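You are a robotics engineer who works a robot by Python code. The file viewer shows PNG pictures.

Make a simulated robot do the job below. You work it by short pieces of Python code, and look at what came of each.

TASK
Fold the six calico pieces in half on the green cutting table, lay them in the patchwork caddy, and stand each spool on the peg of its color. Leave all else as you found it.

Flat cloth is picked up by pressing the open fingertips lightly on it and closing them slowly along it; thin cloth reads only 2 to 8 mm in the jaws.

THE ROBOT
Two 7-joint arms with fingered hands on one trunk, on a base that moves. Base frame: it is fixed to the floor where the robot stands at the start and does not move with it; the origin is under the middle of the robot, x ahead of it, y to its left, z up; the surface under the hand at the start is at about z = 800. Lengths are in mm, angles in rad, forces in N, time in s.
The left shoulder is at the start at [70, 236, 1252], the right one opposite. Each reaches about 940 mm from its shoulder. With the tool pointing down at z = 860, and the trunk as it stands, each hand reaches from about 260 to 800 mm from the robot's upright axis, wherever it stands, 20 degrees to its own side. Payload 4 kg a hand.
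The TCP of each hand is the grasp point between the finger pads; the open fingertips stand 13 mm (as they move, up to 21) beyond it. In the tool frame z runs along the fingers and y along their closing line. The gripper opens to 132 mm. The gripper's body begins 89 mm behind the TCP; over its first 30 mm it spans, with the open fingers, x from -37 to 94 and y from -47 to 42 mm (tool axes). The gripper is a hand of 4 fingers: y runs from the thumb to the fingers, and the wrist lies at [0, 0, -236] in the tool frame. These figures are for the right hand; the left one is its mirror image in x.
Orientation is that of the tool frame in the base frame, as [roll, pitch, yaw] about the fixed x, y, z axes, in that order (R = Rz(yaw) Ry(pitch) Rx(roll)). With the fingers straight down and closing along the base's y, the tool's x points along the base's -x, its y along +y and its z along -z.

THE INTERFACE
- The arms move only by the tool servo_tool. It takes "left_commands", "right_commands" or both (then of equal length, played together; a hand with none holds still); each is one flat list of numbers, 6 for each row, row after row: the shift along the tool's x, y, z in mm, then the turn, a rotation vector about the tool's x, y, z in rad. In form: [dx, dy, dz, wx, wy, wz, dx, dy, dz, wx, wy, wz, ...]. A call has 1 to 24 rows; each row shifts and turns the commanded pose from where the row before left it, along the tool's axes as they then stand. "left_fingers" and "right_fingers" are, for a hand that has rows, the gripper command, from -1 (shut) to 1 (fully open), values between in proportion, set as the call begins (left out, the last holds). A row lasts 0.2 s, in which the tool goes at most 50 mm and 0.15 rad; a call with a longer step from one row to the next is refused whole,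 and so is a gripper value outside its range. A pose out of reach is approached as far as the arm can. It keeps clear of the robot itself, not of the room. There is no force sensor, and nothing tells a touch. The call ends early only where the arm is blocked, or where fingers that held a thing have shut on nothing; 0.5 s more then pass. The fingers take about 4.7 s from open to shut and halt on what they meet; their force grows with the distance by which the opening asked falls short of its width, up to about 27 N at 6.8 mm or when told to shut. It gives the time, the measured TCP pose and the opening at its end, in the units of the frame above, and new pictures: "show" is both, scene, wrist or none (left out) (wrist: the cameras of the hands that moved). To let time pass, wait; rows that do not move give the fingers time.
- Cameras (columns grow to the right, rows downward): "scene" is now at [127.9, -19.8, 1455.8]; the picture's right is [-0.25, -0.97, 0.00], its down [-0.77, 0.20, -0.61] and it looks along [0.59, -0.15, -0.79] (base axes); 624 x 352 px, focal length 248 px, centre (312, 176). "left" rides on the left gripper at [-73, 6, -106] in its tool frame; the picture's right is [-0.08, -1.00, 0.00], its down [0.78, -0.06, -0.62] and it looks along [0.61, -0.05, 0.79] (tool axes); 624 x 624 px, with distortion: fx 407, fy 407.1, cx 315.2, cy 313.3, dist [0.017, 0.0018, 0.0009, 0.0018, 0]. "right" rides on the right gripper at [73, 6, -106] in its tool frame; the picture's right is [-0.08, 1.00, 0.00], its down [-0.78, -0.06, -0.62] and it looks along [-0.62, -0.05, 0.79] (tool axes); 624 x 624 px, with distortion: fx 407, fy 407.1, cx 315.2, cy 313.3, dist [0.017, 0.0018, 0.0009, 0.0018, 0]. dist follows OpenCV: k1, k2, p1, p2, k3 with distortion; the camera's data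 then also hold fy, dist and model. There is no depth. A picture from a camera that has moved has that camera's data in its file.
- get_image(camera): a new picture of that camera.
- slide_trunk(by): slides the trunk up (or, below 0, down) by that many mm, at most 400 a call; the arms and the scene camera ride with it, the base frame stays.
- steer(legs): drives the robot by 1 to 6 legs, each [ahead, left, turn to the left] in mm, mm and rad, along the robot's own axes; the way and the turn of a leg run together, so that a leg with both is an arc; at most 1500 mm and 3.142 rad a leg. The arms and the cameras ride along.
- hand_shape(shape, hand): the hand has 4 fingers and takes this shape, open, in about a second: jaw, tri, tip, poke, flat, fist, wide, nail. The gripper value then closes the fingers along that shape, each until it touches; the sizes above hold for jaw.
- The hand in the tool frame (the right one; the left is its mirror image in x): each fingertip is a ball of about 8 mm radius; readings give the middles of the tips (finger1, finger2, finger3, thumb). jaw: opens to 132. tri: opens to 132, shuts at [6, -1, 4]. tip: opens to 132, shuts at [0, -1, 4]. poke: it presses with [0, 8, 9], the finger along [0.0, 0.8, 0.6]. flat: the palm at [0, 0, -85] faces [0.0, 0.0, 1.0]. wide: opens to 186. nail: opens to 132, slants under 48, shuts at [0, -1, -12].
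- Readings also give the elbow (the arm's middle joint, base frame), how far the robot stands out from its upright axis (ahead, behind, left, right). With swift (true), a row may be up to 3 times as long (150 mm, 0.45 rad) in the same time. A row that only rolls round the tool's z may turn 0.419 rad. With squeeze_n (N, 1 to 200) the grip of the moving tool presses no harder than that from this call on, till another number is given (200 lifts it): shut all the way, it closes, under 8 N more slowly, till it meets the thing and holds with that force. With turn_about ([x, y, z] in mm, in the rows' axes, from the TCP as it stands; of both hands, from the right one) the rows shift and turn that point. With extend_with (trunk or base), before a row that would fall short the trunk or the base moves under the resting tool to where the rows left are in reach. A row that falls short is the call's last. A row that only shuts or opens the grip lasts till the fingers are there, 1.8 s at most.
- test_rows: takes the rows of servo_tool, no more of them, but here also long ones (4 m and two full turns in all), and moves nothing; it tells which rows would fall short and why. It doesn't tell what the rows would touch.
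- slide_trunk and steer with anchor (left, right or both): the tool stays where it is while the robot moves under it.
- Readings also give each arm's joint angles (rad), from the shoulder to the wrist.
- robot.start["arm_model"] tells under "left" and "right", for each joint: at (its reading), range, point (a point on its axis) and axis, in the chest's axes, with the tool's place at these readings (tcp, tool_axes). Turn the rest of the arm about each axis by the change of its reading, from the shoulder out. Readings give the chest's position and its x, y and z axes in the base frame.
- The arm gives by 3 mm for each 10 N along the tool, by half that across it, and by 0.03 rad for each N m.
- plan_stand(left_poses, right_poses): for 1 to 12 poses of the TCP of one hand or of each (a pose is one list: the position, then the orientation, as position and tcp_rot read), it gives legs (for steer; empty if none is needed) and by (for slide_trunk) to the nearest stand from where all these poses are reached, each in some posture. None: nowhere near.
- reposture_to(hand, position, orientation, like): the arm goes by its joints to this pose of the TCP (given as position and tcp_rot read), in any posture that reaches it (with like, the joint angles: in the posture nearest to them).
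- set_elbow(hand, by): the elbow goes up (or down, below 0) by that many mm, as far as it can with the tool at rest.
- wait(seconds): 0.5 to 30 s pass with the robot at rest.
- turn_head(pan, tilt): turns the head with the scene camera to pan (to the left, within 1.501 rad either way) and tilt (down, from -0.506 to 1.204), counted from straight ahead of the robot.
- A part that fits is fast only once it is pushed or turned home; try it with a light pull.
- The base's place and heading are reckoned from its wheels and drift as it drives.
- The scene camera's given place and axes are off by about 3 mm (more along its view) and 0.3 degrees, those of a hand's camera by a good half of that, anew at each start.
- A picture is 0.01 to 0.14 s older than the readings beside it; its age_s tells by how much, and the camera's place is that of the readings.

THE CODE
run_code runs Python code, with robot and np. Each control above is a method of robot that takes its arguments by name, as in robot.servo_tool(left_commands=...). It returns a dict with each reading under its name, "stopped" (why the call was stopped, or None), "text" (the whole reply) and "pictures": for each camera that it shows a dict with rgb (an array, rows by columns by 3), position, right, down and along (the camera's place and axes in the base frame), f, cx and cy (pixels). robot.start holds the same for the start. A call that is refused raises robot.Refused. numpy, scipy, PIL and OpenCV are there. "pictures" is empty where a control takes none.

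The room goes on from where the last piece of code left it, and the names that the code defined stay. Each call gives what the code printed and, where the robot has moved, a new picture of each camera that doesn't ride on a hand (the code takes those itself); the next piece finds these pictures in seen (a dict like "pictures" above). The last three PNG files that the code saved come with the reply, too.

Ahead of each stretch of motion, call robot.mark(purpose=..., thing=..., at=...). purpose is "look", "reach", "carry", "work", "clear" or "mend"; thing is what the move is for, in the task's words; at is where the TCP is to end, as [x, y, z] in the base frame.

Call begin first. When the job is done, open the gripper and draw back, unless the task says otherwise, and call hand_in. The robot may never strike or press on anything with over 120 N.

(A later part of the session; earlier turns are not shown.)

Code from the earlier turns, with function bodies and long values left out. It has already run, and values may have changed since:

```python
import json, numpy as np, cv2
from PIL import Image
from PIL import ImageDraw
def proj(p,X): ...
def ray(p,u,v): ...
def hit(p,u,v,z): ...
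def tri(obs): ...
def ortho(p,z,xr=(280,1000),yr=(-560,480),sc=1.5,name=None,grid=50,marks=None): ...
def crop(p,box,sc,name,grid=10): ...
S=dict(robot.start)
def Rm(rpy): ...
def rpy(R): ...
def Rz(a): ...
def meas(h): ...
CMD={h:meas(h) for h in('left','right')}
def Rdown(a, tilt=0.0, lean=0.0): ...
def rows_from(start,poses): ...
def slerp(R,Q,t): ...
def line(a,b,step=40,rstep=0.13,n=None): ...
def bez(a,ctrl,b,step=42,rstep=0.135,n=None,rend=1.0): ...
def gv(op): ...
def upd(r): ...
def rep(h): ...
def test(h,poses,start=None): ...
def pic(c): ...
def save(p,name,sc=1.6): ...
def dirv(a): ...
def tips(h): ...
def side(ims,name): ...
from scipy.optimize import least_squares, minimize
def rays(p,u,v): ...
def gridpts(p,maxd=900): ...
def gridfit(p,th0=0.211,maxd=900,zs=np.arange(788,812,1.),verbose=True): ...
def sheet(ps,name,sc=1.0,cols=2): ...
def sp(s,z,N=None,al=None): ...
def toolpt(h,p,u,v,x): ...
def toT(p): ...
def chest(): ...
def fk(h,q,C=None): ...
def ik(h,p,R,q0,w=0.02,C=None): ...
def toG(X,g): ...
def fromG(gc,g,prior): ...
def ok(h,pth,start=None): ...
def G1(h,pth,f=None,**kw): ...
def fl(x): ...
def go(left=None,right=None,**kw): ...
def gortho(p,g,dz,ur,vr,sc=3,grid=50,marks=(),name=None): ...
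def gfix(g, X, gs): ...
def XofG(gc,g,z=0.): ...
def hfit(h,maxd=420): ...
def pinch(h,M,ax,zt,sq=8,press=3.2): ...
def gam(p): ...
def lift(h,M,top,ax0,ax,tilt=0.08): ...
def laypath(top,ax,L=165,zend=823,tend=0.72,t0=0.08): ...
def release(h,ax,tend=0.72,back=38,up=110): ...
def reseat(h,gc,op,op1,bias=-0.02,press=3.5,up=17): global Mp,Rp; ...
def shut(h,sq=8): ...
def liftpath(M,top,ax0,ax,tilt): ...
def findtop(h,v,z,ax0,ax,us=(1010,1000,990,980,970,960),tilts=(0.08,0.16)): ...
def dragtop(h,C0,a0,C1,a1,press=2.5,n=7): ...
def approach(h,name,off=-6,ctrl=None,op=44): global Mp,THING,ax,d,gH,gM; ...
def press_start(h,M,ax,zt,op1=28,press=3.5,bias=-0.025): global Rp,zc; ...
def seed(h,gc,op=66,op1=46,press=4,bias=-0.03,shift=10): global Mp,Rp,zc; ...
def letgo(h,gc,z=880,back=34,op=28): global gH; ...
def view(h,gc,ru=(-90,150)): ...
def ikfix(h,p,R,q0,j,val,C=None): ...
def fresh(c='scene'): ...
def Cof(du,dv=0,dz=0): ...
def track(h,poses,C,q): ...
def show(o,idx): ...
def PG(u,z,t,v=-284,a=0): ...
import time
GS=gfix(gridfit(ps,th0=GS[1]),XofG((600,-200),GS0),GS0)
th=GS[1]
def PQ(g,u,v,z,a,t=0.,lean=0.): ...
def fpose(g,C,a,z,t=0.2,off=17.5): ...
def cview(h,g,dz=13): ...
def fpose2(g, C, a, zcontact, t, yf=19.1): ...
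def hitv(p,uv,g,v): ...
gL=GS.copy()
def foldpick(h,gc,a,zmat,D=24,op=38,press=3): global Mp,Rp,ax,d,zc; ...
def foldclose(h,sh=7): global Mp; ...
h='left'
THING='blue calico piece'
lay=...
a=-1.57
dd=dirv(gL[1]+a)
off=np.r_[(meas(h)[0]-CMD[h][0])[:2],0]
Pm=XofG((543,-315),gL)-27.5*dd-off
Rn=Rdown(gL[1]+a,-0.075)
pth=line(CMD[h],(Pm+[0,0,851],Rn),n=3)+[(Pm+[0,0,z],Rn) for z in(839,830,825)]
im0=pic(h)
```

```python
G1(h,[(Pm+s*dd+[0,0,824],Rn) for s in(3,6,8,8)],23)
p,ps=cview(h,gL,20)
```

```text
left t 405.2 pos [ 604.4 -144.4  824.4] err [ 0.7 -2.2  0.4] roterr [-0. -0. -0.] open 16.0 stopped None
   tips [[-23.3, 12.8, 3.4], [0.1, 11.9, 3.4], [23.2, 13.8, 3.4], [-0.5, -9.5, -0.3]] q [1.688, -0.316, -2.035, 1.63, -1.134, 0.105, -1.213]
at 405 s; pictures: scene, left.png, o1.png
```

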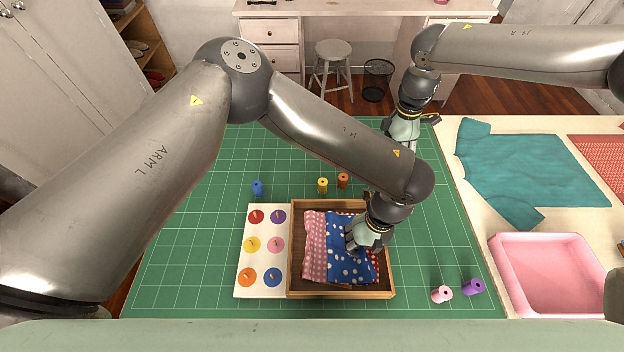

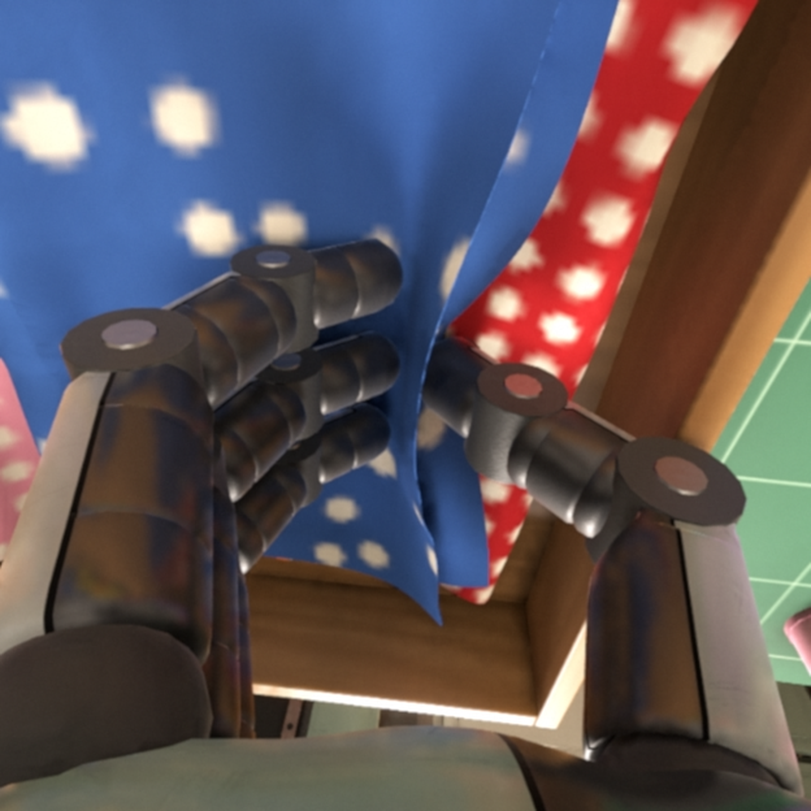

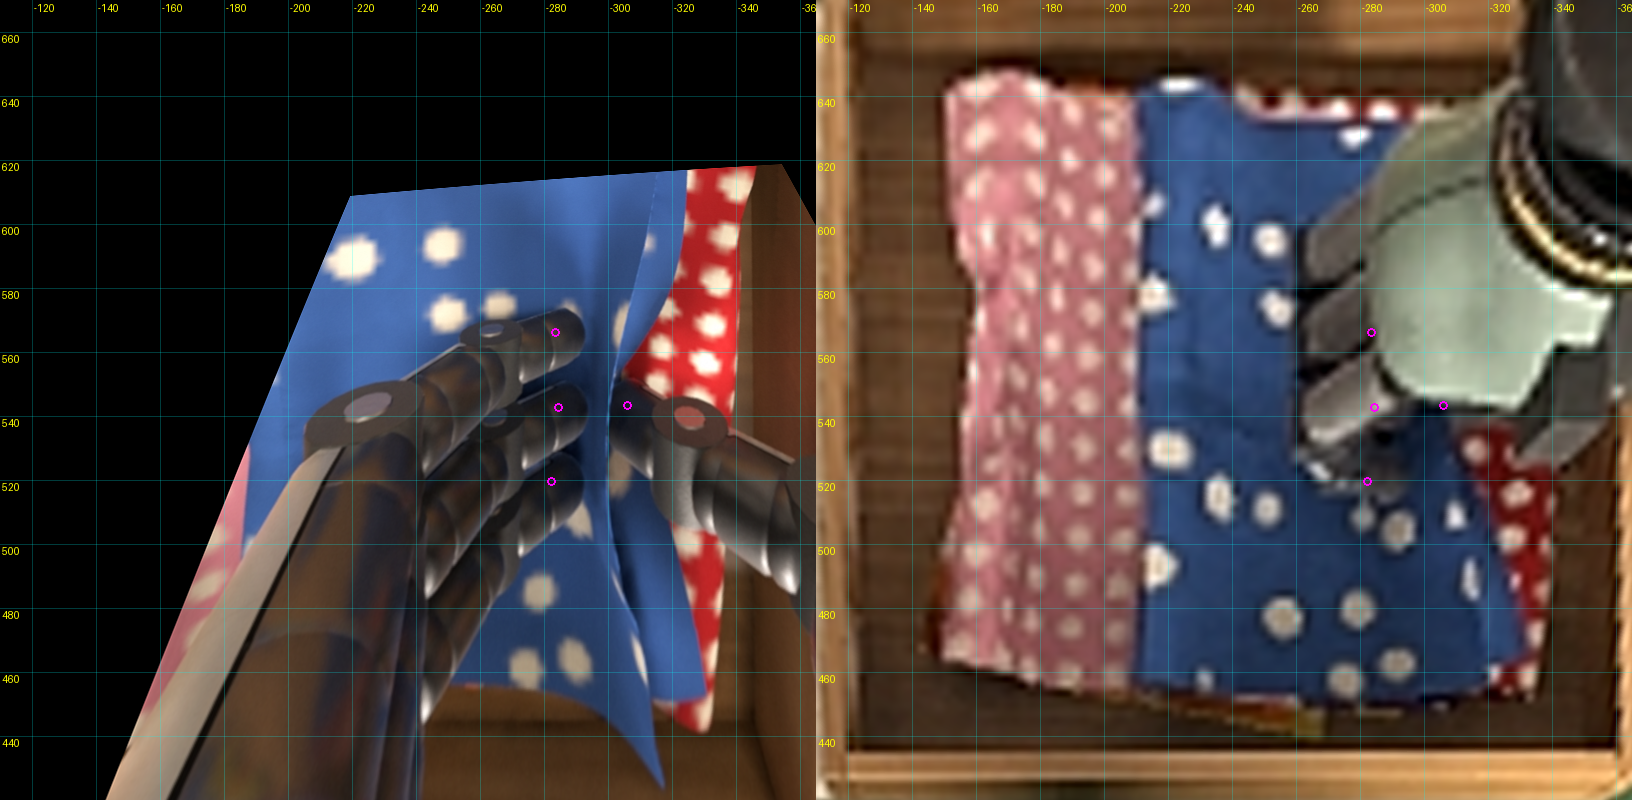

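```python
c0,R0=CMD[h]
robot.mark(purpose='clear',thing=THING,at=fl(c0+[0,0,36]))
G1(h,[(c0+[0,0,5],R0),(c0+[0,0,14],R0),(c0+[0,0,26],Rdown(gL[1]+a,-0.04)),(c0+[0,0,36],Rdown(gL[1]+a,0.0))],30); time.sleep(0.5)
p,ps=cview(h,gL,20)
```

```text
left t 407.1 pos [ 603.9 -143.5  859.6] err [ 0.2 -1.3 -0.4] roterr [ 0. -0. -0.] open 29.5 stopped None
   tips [[-23.3, 22.2, 5.1], [-0.7, 23.7, 4.4], [22.7, 22.9, 4.6], [0.3, -24.2, 3.2]] q [1.742, -0.225, -1.958, 1.749, -1.126, 0.087, -1.185]
at 407 s; pictures: scene, left.png, o1.png
```

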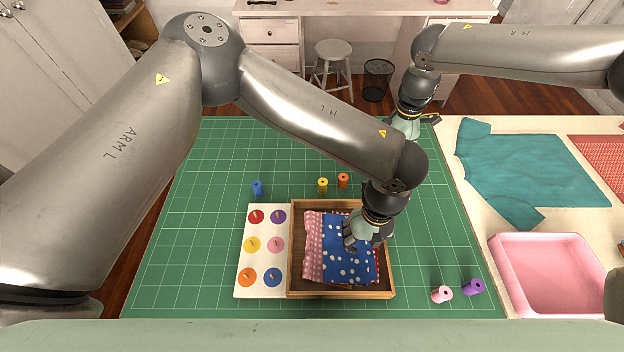

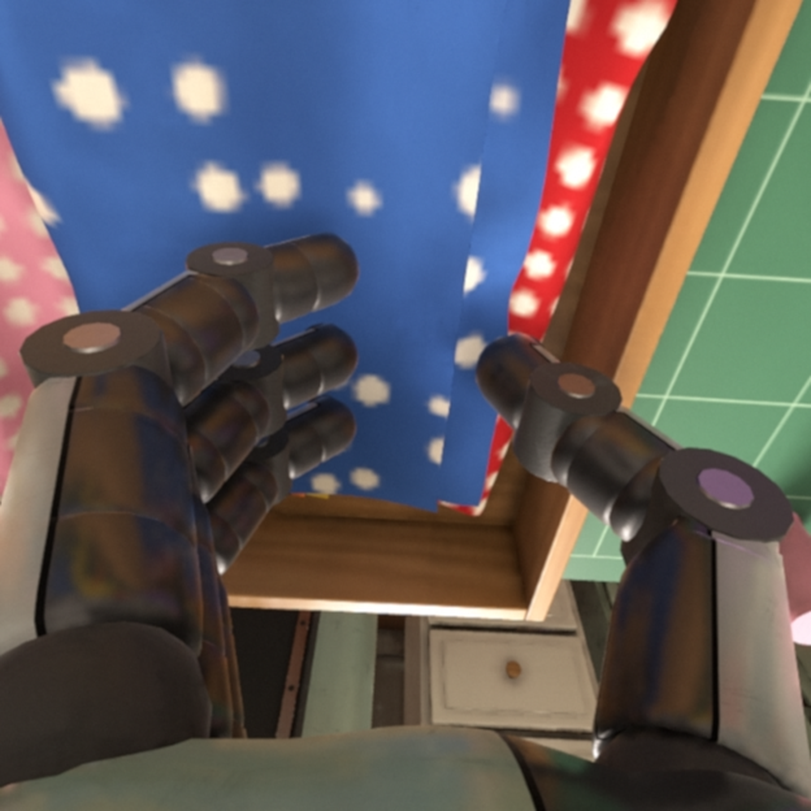

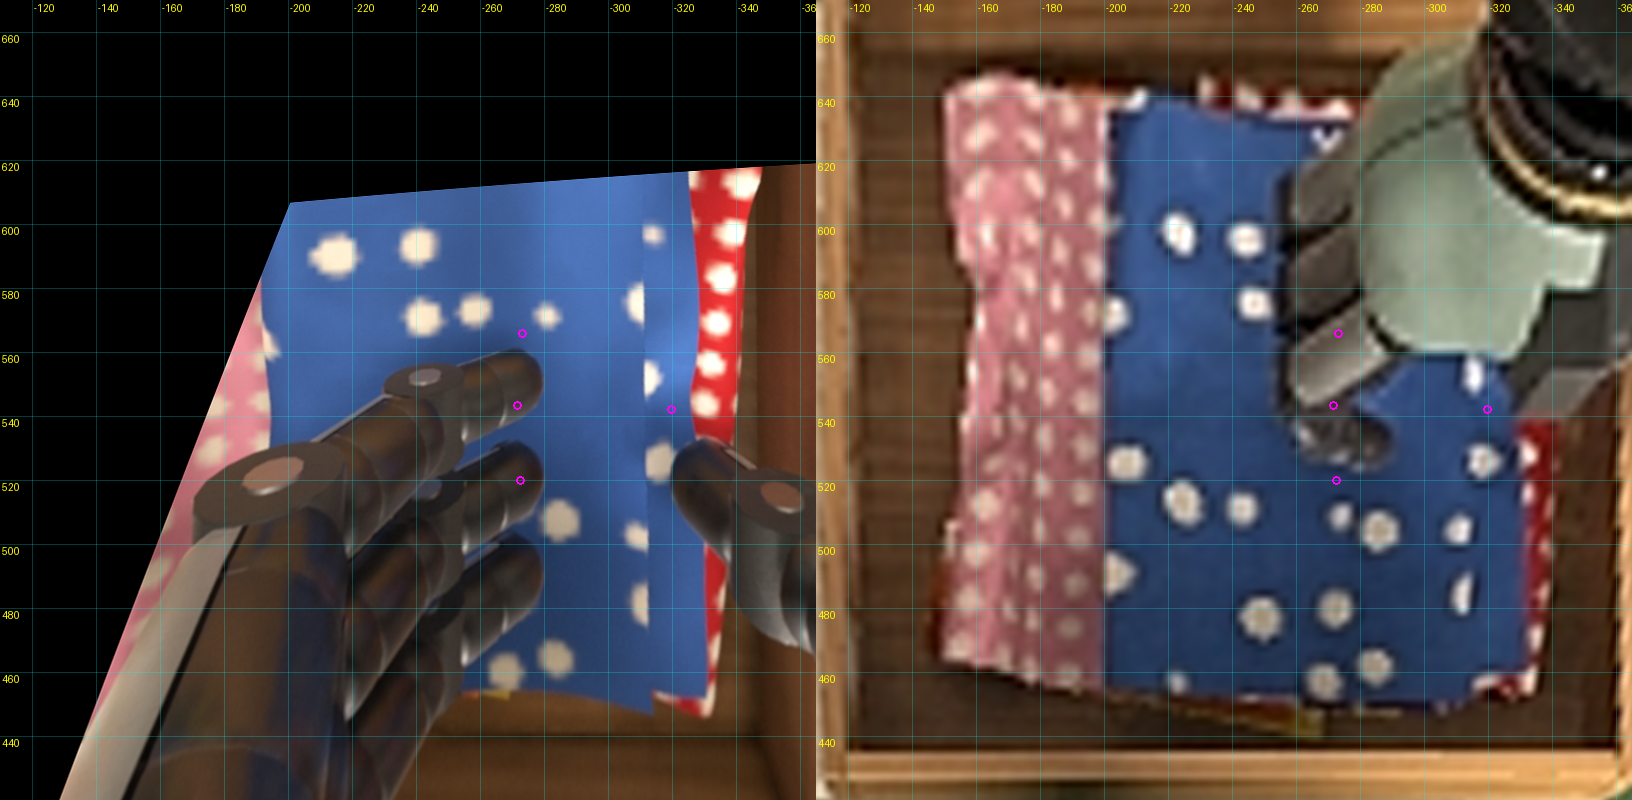

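```python
SP={'blue':(717,-5),'yellow':(727,-200),'orange':(745,-263),'red':(790,-392),'pink':(428,-469),'purple':(440,-546)}
PEG={'red':(633,-13),'purple':(633,-77),'yellow':(551,-13),'pink':(551,-77),'orange':(468,-13),'blue':(468,-77)}
HAND={'blue':'left','yellow':'left','orange':'left','red':'right','pink':'right','purple':'right'}
c_,Cx_=chest(); print(c_,S['trunk travel left (down, up)'])
for dz in(90,130):
    print('dz',dz)
    for n in SP:
        hh=HAND[n]; q0_=np.array([1.85,0.6,-2.1,1.8,-1.15,0.1,-0.7])
        out=[]
        for gc,z in((SP[n],838),(SP[n],935),(PEG[n],935),(PEG[n],858)):
            q,e1,e2=ik(hh,XofG(gc,GS,z),Rdown(th),q0_,C=Cof(0,0,dz)); out.append((round(q[1],2),round(q[3],2),round(q[4],2),round(e1,1)))
        print(' ',n,[tuple(float(x) for x in o_) for o_ in out])
```

```text
[ 236.8 -104.6 1248.7] [-730.0, 210.0]
dz 90
  blue [(0.45, 1.52, -0.99, 0.0), (0.51, 1.69, -1.13, 0.0), (0.33, 2.42, -1.18, 0.0), (0.33, 2.25, -1.13, 0.0)]
  yellow [(-0.05, 1.14, -1.08, 0.0), (0.01, 1.33, -1.19, 0.0), (0.62, 2.27, -1.14, 0.0), (0.58, 2.12, -1.04, 0.0)]
  orange [(-0.3, 0.8, -1.07, 0.1), (-0.21, 1.02, -1.19, 0.0), (0.56, 2.5, -1.15, 0.0), (0.56, 2.33, -1.07, 0.0)]
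  red [(0.41, 1.21, -0.97, 0.0), (0.48, 1.38, -1.11, 0.0), (-0.3, 1.27, -1.24, 0.0), (-0.34, 1.12, -1.17, 0.0)]
  pink [(1.14, 2.37, -0.85, 0.0), (1.32, 2.51, -1.47, 21.6), (-0.12, 1.76, -1.25, 0.0), (-0.14, 1.62, -1.19, 0.0)]
  purple [(1.45, 2.27, -0.87, 0.0), (1.63, 2.49, -1.32, 0.0), (-0.11, 1.5, -1.23, 0.0), (-0.14, 1.37, -1.16, 0.0)]
dz 130
  blue [(0.41, 1.43, -0.94, 0.0), (0.49, 1.63, -1.07, 0.0), (0.33, 2.34, -1.16, 0.0), (0.34, 2.15, -1.08, 0.0)]
  yellow [(-0.09, 1.03, -1.03, 0.0), (-0.01, 1.26, -1.15, 0.0), (0.6, 2.2, -1.09, 0.0), (0.56, 2.03, -0.98, 0.0)]
  orange [(-0.36, 0.65, -0.99, 0.1), (-0.24, 0.95, -1.15, 0.0), (0.56, 2.42, -1.12, 0.0), (0.56, 2.22, -1.0, 0.0)]
  red [(0.37, 1.11, -0.91, 0.0), (0.46, 1.32, -1.05, 0.0), (-0.31, 1.2, -1.21, 0.0), (-0.36, 1.01, -1.12, 0.0)]
  pink [(1.08, 2.26, -0.71, 0.0), (1.28, 2.51, -1.18, 1.4), (-0.13, 1.69, -1.22, 0.0), (-0.15, 1.53, -1.15, 0.0)]
  purple [(1.33, 2.17, -0.69, 0.0), (1.57, 2.4, -1.14, 0.0), (-0.12, 1.44, -1.19, 0.0), (-0.16, 1.27, -1.11, 0.0)]
at 407 s; pictures: none, as the robot has not moved
```

```python
h='left'; THING='yellow spool'
B=PQ(GS,724,-194,888,0.0)
robot.mark(purpose='reach',thing=THING,at=fl(XofG((727,-198),GS,842)))
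c0=CMD[h][0]
pth=bez(CMD[h],[c0+[0,0,75],XofG((700,-205),GS,935)],B,step=30,rstep=0.135)
print([(toG(a,GS).round().tolist(),round(a[2])) for a,_ in pth])
G1(h,pth,42); p,gH=hfit(h); ps=pic('scene'); save(p,'left.png',1.5)
tg=[toG(t,gH) for t in tips(h)]; print(toG(meas(h)[0],gH))
side([gortho(p,gH,55,(670,790),(-300,-150),5.4,marks=tg,grid=10),gortho(ps,GS,55,(670,790),(-300,-150),5.4,marks=tg,grid=10)],'o1.png')
```

```text
[([548.0, -292.0], 880), ([559.0, -286.0], 895), ([574.0, -277.0], 906), ([590.0, -268.0], 913), ([607.0, -258.0], 917), ([625.0, -248.0], 920), ([643.0, -238.0], 920), ([660.0, -228.0], 919), ([678.0, -219.0], 916), ([695.0, -209.0], 911), ([711.0, -200.0], 902), ([724.0, -194.0], 888)]
left t 410.1 pos [756.5  -5.  887.4] err [-0.5 -1.  -0.6] roterr [-0.  0.  0.] open 41.2 stopped None
   tips [[-23.0, 29.1, 4.6], [0.4, 29.2, 5.6], [22.6, 29.2, 6.0], [-0.5, -30.2, 3.8]] q [1.702, 0.059, -1.92, 1.424, -1.25, 0.175, -0.199]
n 8046 z,th,u0,v0 [798.34   0.23  12.42  21.13] med res 0.38
[ 722.23 -201.69]
at 410 s; pictures: scene, left.png, o1.png
```

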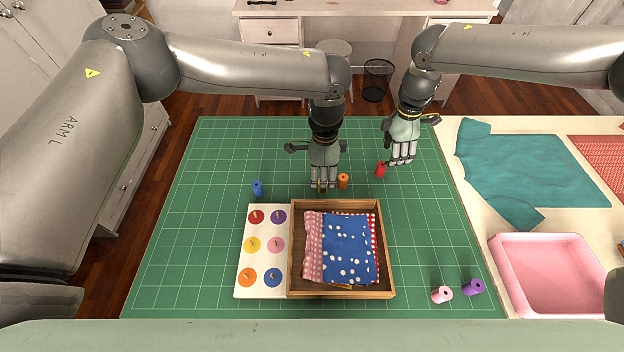

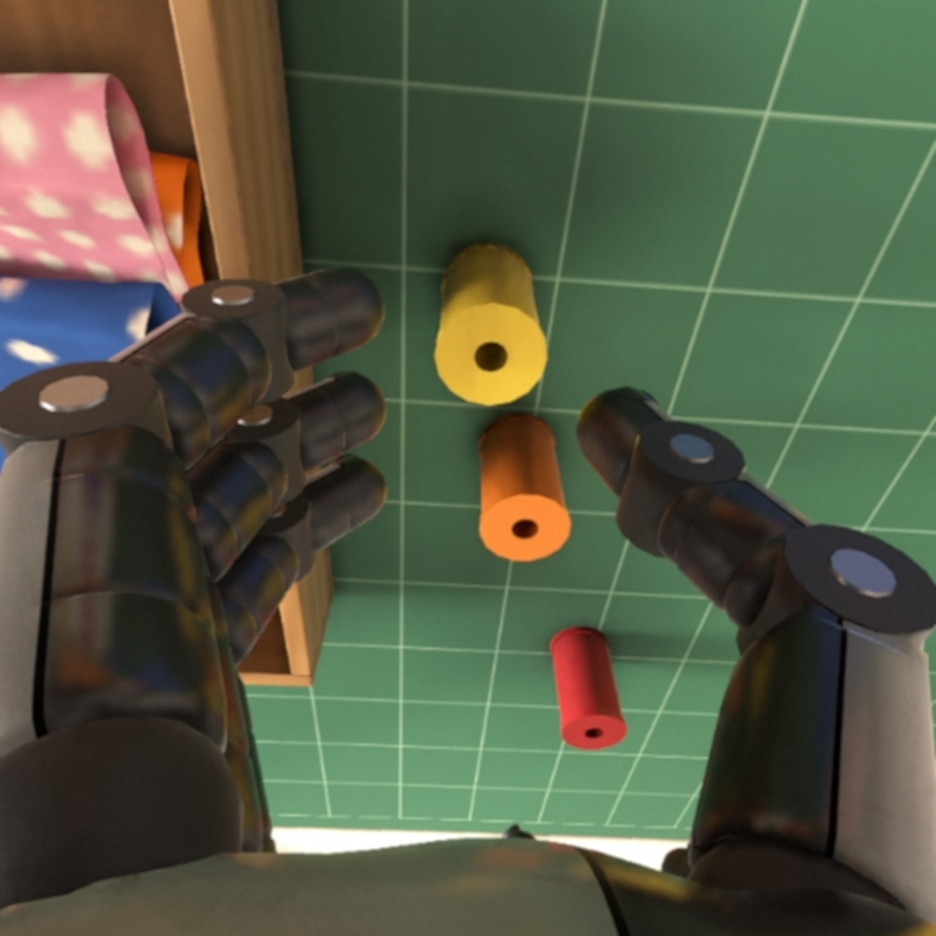

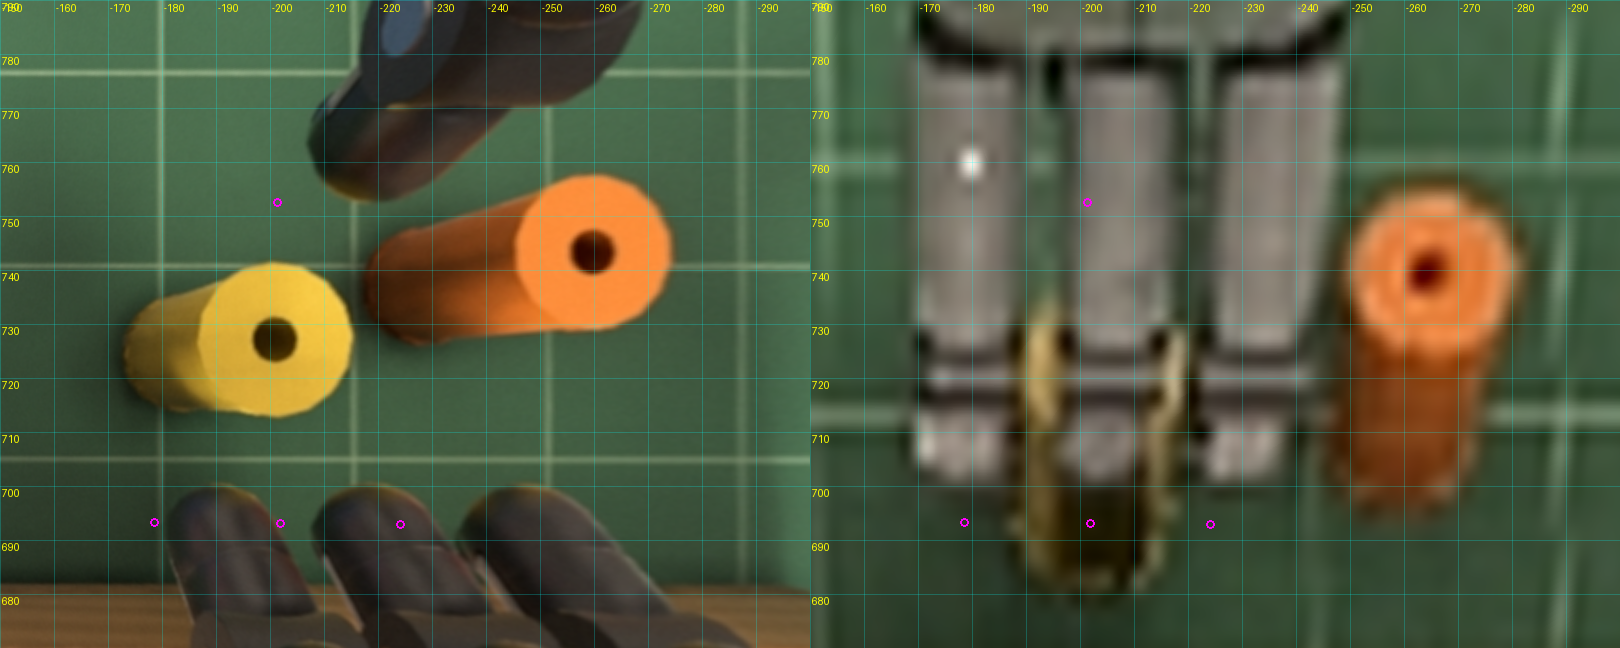

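```python
def spoolgrip(h,gc,g,depth=8,op=42,a=0.0):
    off=meas(h)[0]-CMD[h][0]; off[2]=0
    Rg=Rdown(g[1]+a); X=XofG(gc,g,g[0]+49-depth)-off
    robot.mark(purpose='reach',thing=THING,at=fl(X))
    c0=CMD[h][0]
    pth=[(np.r_[(c0[:2]*.3+X[:2]*.7),(c0[2]+X[2]+26)/2],Rg),(X+[0,0,24],Rg),(X+[0,0,10],Rg),(X,Rg)]
    G1(h,pth,op,quiet=True); im0=pic(h)
    go(**{h:[(X,Rg)],h[0]+'f':24},squeeze_n=10); im1=pic(h)
    sheet([im0,im1],h+'.png',1.3); return im0,im1
im0,im1=spoolgrip('left',(727.5,-203.9),gH)
```

```text
left t 413.6 pos [763.2  -6.3 839. ] err [ 0.6 -1.4 -0.3] roterr [ 0.    0.   -0.01] open 24.5 stopped None
   tips [[-22.7, 15.6, 2.5], [-0.4, 23.0, 5.8], [23.3, 14.8, 2.5], [-0.2, -19.4, 1.5]] q [1.618, 0.021, -1.97, 1.332, -1.192, 0.134, -0.243]
at 414 s; pictures: scene, left.png
```

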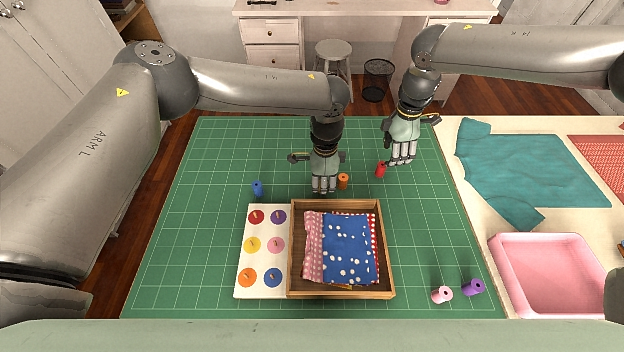

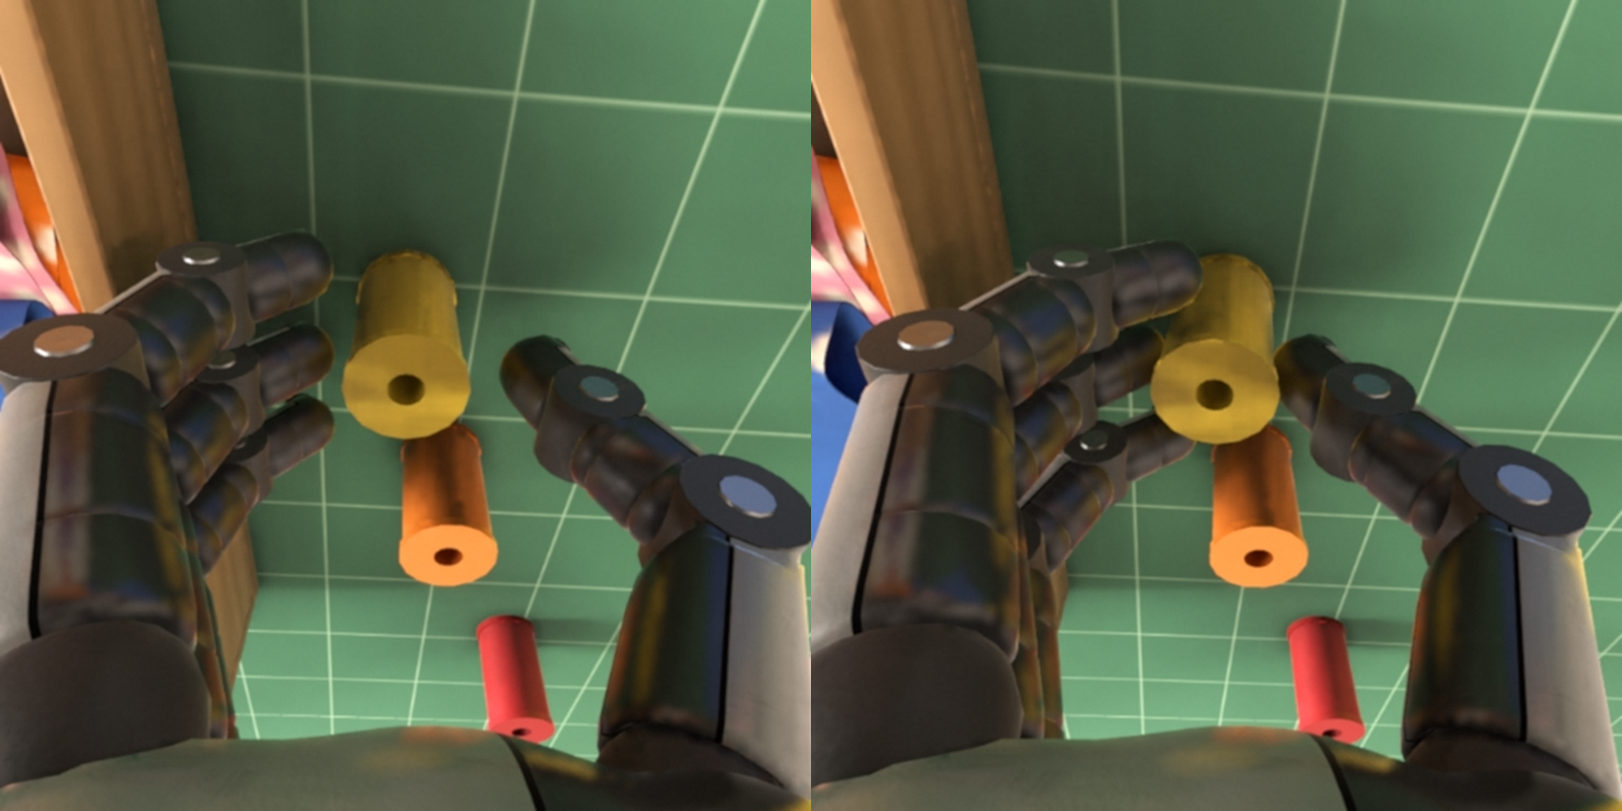

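```python
def spoolcarry(h,peg,zh=946,off=(0,0),ctrl=None):
    c0,R0=CMD[h]; X=XofG((peg[0]+off[0],peg[1]+off[1]),GS,zh); Rg=Rdown(GS[1])
    robot.mark(purpose='carry',thing=THING,at=fl(np.r_[X[:2],858]))
    pth=[(c0+[0,0,8],R0),(c0+[0,0,28],R0)]
    pth+=bez(pth[-1],ctrl or [c0+[0,0,125],X*[.75,.75,0]+c0*[.25,.25,0]+[0,0,zh+22]],(X,Rg),step=32)
    print([(toG(a,GS).round().tolist(),round(a[2])) for a,_ in pth])
    G1(h,pth); time.sleep(0.3); p=pic(h); save(p,h+'.png',1.6); return p
p=spoolcarry('left',PEG['yellow'],off=(0,6)); ps=pic('scene')
```

```text
[([729.0, -196.0], 847), ([729.0, -196.0], 867), ([725.0, -191.0], 897), ([711.0, -177.0], 920), ([694.0, -158.0], 935), ([674.0, -138.0], 946), ([654.0, -116.0], 952), ([633.0, -94.0], 956), ([613.0, -72.0], 957), ([592.0, -50.0], 956), ([571.0, -28.0], 953), ([551.0, -7.0], 946)]
left t 417.2 pos [546.9 138.3 945.9] err [ 0.5 -1.  -0.1] roterr [-0.  0.  0.] open 23.8 stopped None
   tips [[-22.6, 18.5, 4.8], [0.2, 21.8, 5.9], [22.4, 17.3, 5.2], [0.0, -22.8, 3.7]] q [1.979, 0.682, -2.0, 2.412, -1.227, 0.089, 0.103]
at 417 s; pictures: scene, left.png
```

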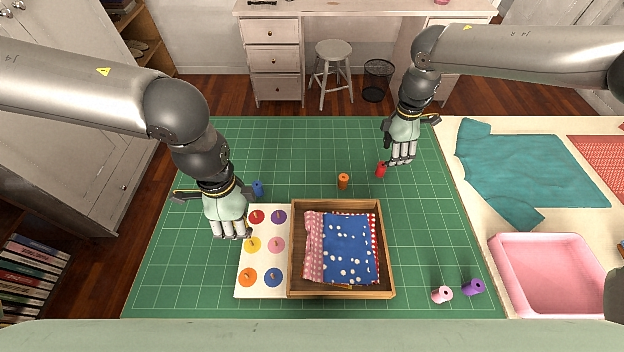

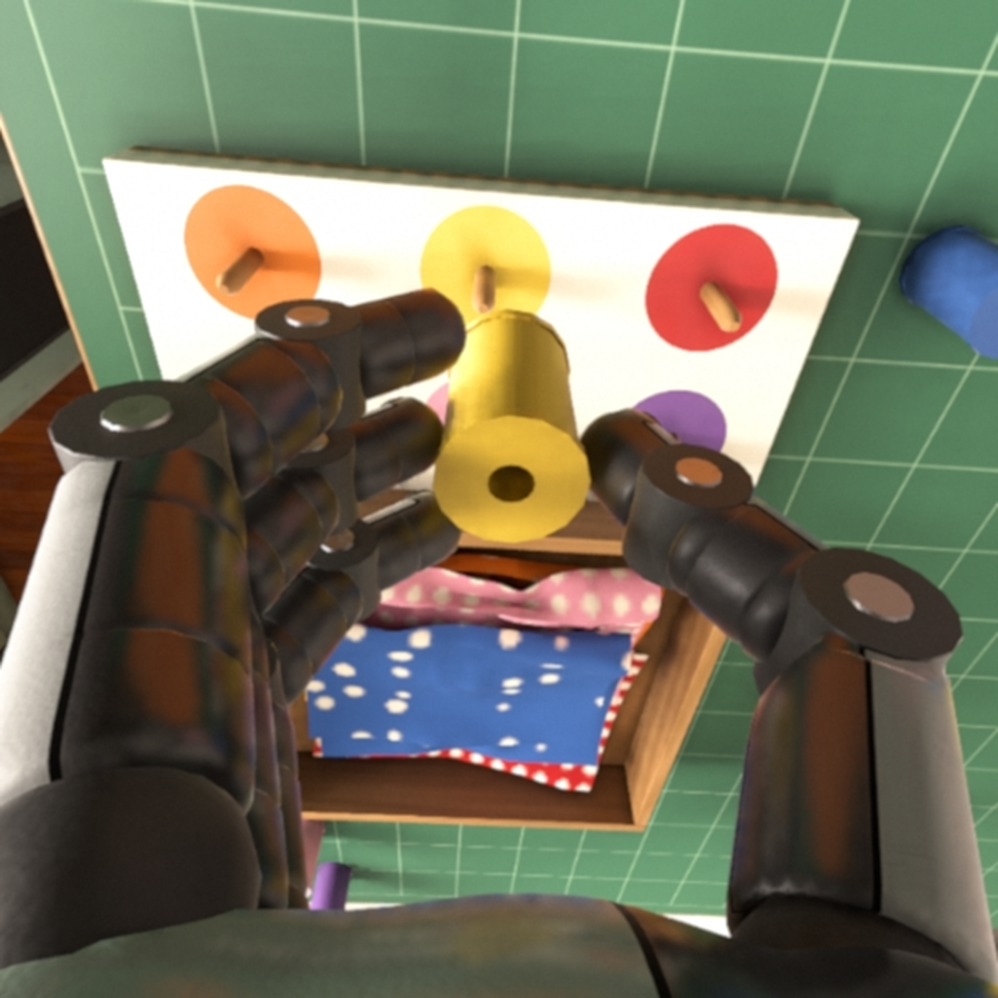

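```python
g=gfix(gridfit(p,th0=GS[1],maxd=420,zs=np.arange(792,803,1.)),meas(h)[0],GS); gP=g; print(toG(meas(h)[0],g),toG(p['position'],g),p['position'][2])
side([gortho(p,g,16,(415,675),(-60,40),4,grid=10),gortho(ps,GS,16,(415,675),(-110,40),4,grid=10)],'o1.png')
crop(p,(255,120,385,350),4.5,'c.png')
```

```text
n 2919 z,th,u0,v0 [798.89   0.23  13.07  19.23] med res 0.44
[550.98 -10.7 ] [545.63  62.61] 1051.0
at 417 s; pictures: o1.png, c.png
```

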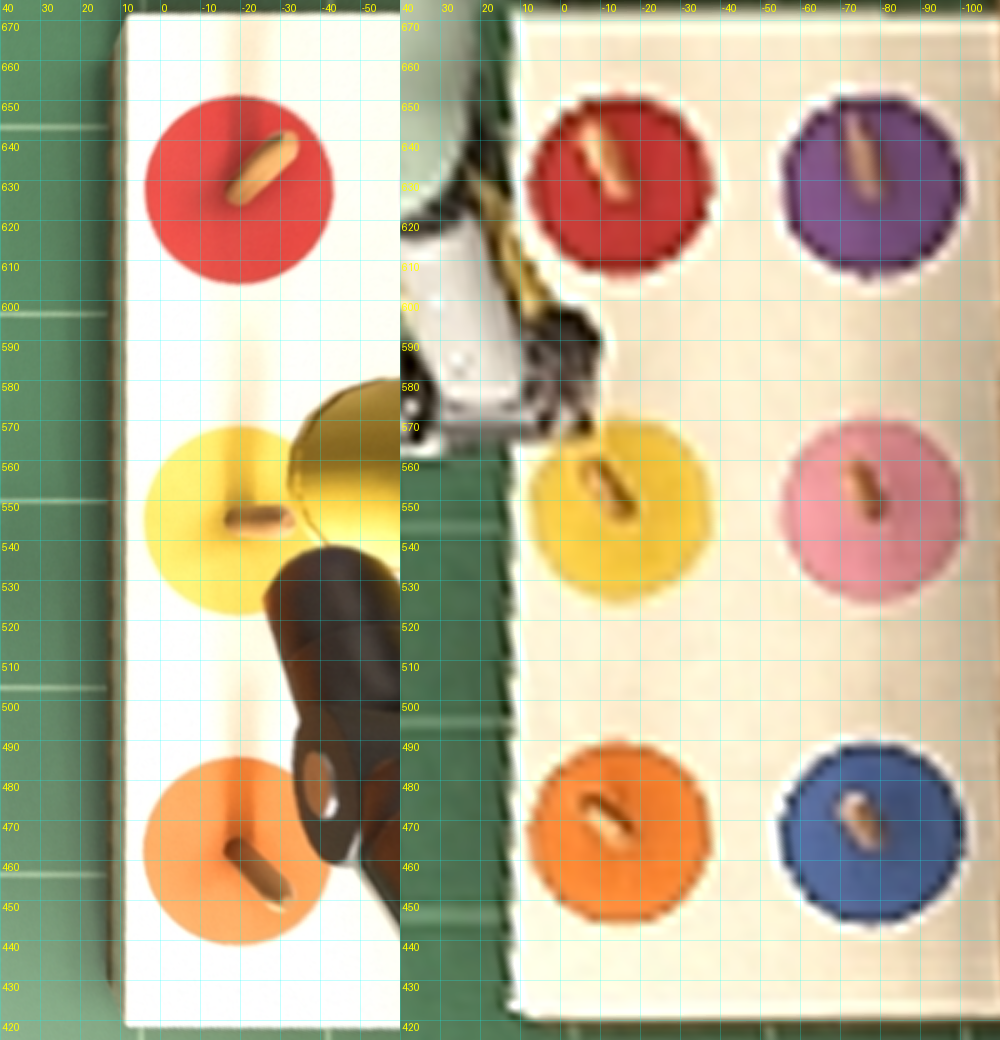

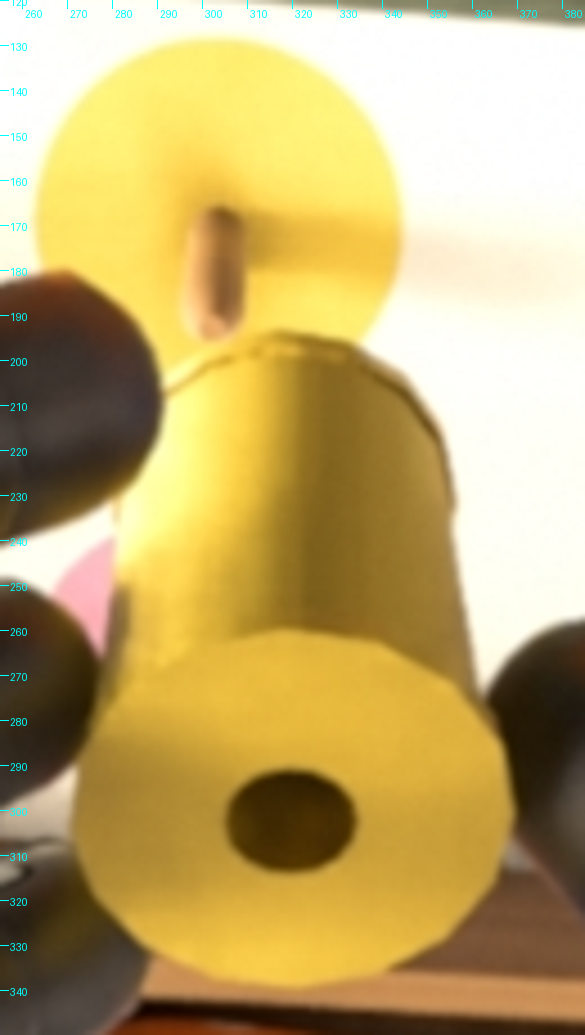

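```python
def circ(C,n,R,k=90):
    n=n/np.linalg.norm(n); a=np.cross(n,[1,0,0.]); a/=np.linalg.norm(a); b=np.cross(n,a); t=np.linspace(0,2*np.pi,k)
    return C+R*(np.cos(t)[:,None]*a+np.sin(t)[:,None]*b)
def overlay(p,curves,box,sc,name=None):
    x0,y0,x1,y1=box; im=Image.fromarray(p['rgb']).crop(box).resize((int((x1-x0)*sc),int((y1-y0)*sc)),Image.BICUBIC); dr=ImageDraw.Draw(im)
    for c,col in curves:
        uv=(proj(p,c)-[x0,y0])*sc
        for q in uv.reshape(-1,2): dr.ellipse([q[0]-1,q[1]-1,q[0]+1,q[1]+1],fill=col)
    if name: im.save(name)
    return im
g0=gfix(gridfit(im0,th0=GS[1],maxd=420,zs=np.arange(792,803,1.)),XofG((727,-200),GS),GS)
ims=[]
for H in(46,50):
    C=hit(im0,405/1.3,388.5/1.3,g0[0]+H); print(H,toG(C,g0))
    ims.append(overlay(im0,[(circ(C,np.array([0,0,1.]),15),(255,0,255)),(circ(C,np.array([0,0,1.]),4.25),(0,255,255)),(circ(C-[0,0,H],np.array([0,0,1.]),15),(255,0,0))],(250,175,380,350),5.5))
side(ims,'c.png')
print(toG(hit(im0,405/1.3,388.5/1.3,g0[0]+49),g0))
```

```text
n 4844 z,th,u0,v0 [797.39   0.23  12.38  21.5 ] med res 0.31
46 [ 727.31 -205.69]
50 [ 727.14 -202.8 ]
[ 727.18 -203.52]
at 417 s; pictures: c.png
```

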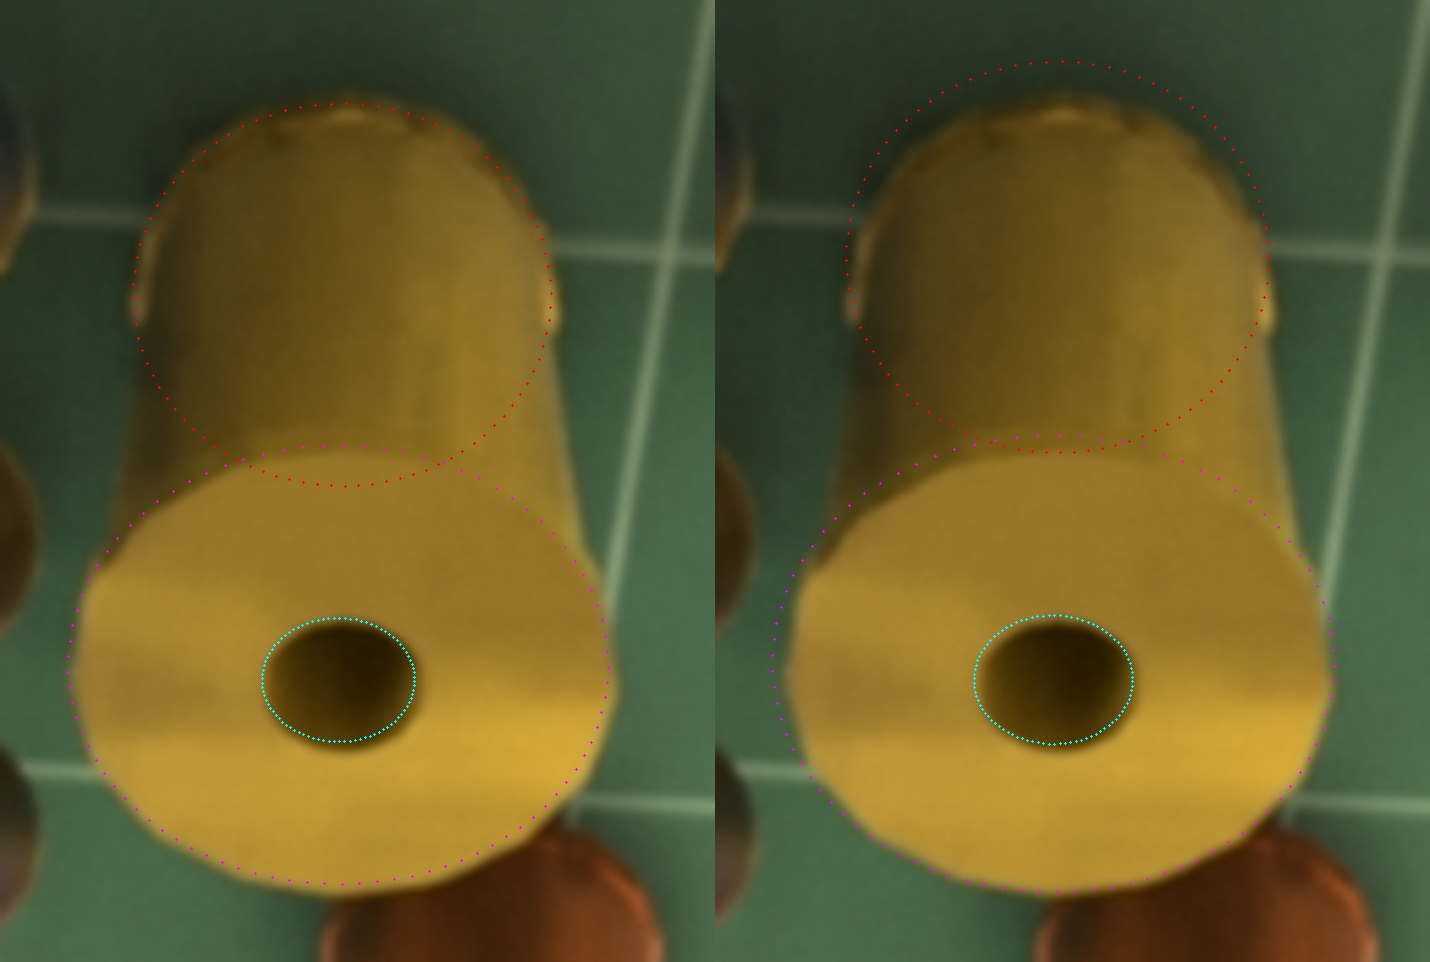

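```python
SH=47.0
def spoolfit(p,h,top,bot,hole=None,wt=0.0):
    P0,R0=meas(h); top=np.array(top,float); bot=np.array(bot,float)
    def mk(x):
        n=np.array([x[3],x[4],1.]); n/=np.linalg.norm(n); return P0+x[:3],n
    def dist(pts,C,n):
        out=[]
        for q in pts:
            dd=ray(p,*q); X=p['position']+dd*((C-p['position'])@n)/(dd@n); out.append(np.linalg.norm(X-C)-14.95)
        return out
    def f(x):
        C,n=mk(x); r=dist(top,C,n)+dist(bot,C-SH*n,n)
        if hole is not None: r+=list((proj(p,C[None])[0]-hole)*0.6)
        return np.array(r+[wt*x[3],wt*x[4]])
    o=least_squares(f,[0,0,7,0,0],x_scale=[1,1,1,.02,.02]); C,n=mk(o.x)
    print('res',np.abs(o.fun).max().round(2),'top in tool',(R0.T@(C-P0)).round(1),'bottom in tool',(R0.T@(C-SH*n-P0)).round(1),'tilt u,v',np.round([n@dirv(GS[1]),n@dirv(GS[1]+np.pi/2)],3).tolist())
    return C,n
def cp(pts,o,sc): return [(o[0]+a/sc,o[1]+b/sc) for a,b in pts]
top_=cp([(70,820),(88,735),(285,629),(382,644),(452,682),(502,740),(515,812),(497,880),(447,938),(380,973),(298,987),(212,975),(140,943),(92,890)],(255,120),4.5)
bot_=cp([(165,395),(215,355),(280,329),(350,340),(405,375),(443,430),(457,505),(113,520)],(255,120),4.5)
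C,n=spoolfit(p,h,top_,bot_,np.array(cp([(291,820)],(255,120),4.5)[0]))
Pb=XofG((545.2,-16.7),gP,gP[0]+24); Cb=C-SH*n; print('bottom',toG(Cb,gP),Cb[2],'peg',toG(Pb,gP))
up=np.array([0,0,1.])
overlay(p,[(circ(C,n,15),(255,0,255)),(circ(C,n,4.25),(0,255,255)),(circ(Cb,n,15),(255,0,0)),(circ(Cb,n,4.25),(255,0,0)),(circ(Pb,up,22.7),(0,0,255)),(circ(Pb,up,3,30),(0,0,255)),(circ(Pb+27*up,up,3,30),(0,160,0))],(250,120,385,350),4.5,'c.png')
```

```text
res 0.74 top in tool [-0.1 -1.4 -6.6] bottom in tool [-0.1 -1.5 40.4] tilt u,v [-0.001, 0.004]
bottom [552.4  -10.79] 905.4586612137982 peg [545.2 -16.7]
at 417 s; pictures: c.png
```

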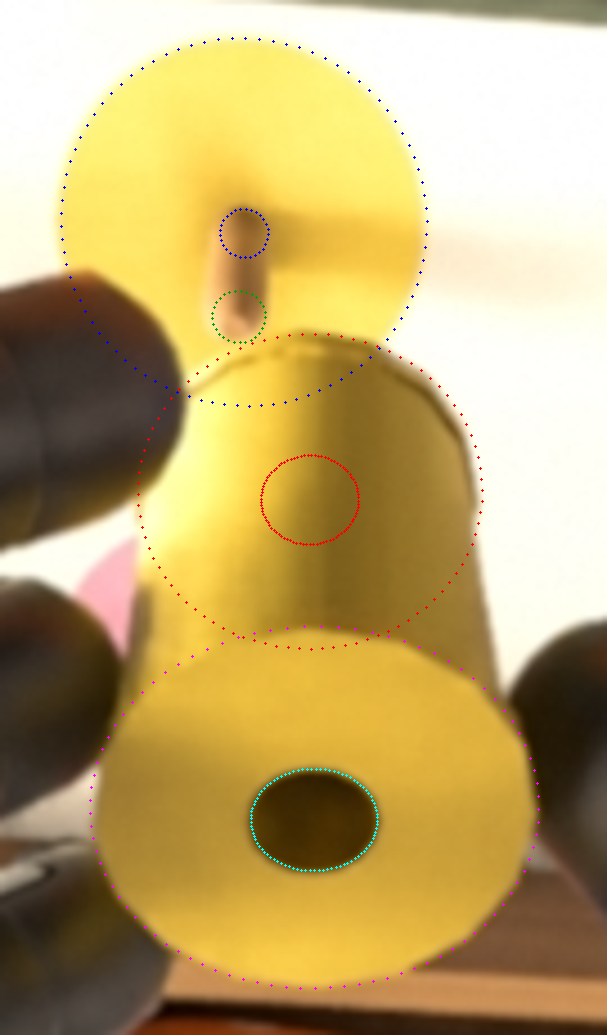

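```python
def toward(h,Cb,Pb,zb):
    # command that brings the spool's bottom centre Cb over Pb at height zb
    c0,R0=CMD[h]; return c0+np.r_[(Pb-Cb)[:2],zb-Cb[2]]
ZB=gP[0]+24
X=toward(h,Cb,Pb,ZB+34); c0,R0=CMD[h]; inh=meas(h)[1].T@(Cb-meas(h)[0])
G1(h,[(c0+(X-c0)*[s,s,t],R0) for s,t in[(.45,.25),(.85,.55),(1,.85),(1,1)]])
p=pic(h); save(p,'left.png',1.6)
LAY={'red':(79.9,0),'yellow':(0,0),'orange':(-79.9,0),'purple':(79.9,-62.4),'pink':(0,-62.4),'blue':(-79.9,-62.4)}
def boardfit(p,g,names,o0=(545.2,-16.7),z0=None):
    # edge points of the coloured discs against the white board, along rays from the expected centres
    z0=z0 or ZB; img=p['rgb'].astype(np.float32); W=img.min(2); pts=[]
    from scipy.ndimage import map_coordinates
    for nme in names:
        c=XofG(np.add(o0,LAY[nme]),g,z0)
        for t in np.linspace(0,2*np.pi,72,endpoint=False):
            rr=np.arange(15,30,0.1); X=c+rr[:,None]*dirv(t); uv=proj(p,X)-.5
            if uv.min()<2 or uv.max()>621: continue
            w=map_coordinates(W,[uv[:,1],uv[:,0]],order=1); mx=map_coordinates(img.max(2),[uv[:,1],uv[:,0]],order=1)
            gr=np.convolve(w,np.r_[np.ones(5),0,-np.ones(5)]/5,'same'); gr[:8]=0; gr[-8:]=0; k=int(gr.argmax())
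            a,b=max(k-12,0),min(k+12,len(w)-1)
            if gr[k]>14 and w[b]>0.75*mx[b] and w[b]>120 and mx[a]>85 and mx[a]-w[a]>35: pts.append((nme,uv[k]+.5))
    D=np.array([ray(p,*q) for _,q in pts]); L=np.array([LAY[a] for a,_ in pts]); C=p['position']
    def f(x):
        X=C+D*((x[2]-C[2])/D[:,2])[:,None]; G=np.array([toG(a,g) for a in X]); cs,sn=np.cos(x[3]),np.sin(x[3])
        cen=x[:2]+L@np.array([[cs,sn],[-sn,cs]]); return np.r_[np.linalg.norm(G-cen,axis=1)-x[4],(x[2]-z0)*0.05,(x[4]-22.7)*.3,x[3]*10]
    o=least_squares(f,[o0[0],o0[1],z0,0,22.7],loss='cauchy',f_scale=0.3,x_scale=[1,1,1,.01,1]); x=o.x
    print('discs',{a:sum(1 for b,_ in pts if b==a) for a in names},'fit',np.round(x,3).tolist(),'med',np.median(abs(o.fun)).round(2))
    cs,sn=np.cos(x[3]),np.sin(x[3])
    return {a:XofG(x[:2]+np.array(LAY[a])@np.array([[cs,sn],[-sn,cs]]),g,x[2]) for a in LAY}
PB=boardfit(p,gP,['red','yellow','orange','purple'])
P0,R1=meas(h); Cb=P0+R1@inh; print('bottom',toG(Cb,gP),Cb[2],'peg',toG(PB['yellow'],gP),PB['yellow'][2])
overlay(p,[(circ(Cb+SH*up,up,15),(255,0,255)),(circ(Cb,up,15),(255,0,0))]+[(circ(PB[a],up,22.7),(0,0,255)) for a in PB],(60,100,560,400),3,'c.png')
```

```text
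left t 418.5 pos [540.7 130.5 896.8] err [-0.  -1.4 -0.6] roterr [-0.  0.  0.] open 23.0 stopped None
   tips [[-22.6, 18.5, 4.8], [0.2, 21.8, 5.9], [22.4, 17.3, 5.2], [0.1, -22.1, 3.9]] q [1.852, 0.635, -2.053, 2.381, -1.192, -0.065, 0.106]
discs {'red': 72, 'yellow': 44, 'orange': 50, 'purple': 23} fit [544.65, -16.151, 822.905, -0.001, 22.816] med 0.05
bottom [544.57 -16.86] 856.3585812511554 peg [544.65 -16.15] 822.904789842733
at 419 s; pictures: scene, left.png, c.png
```

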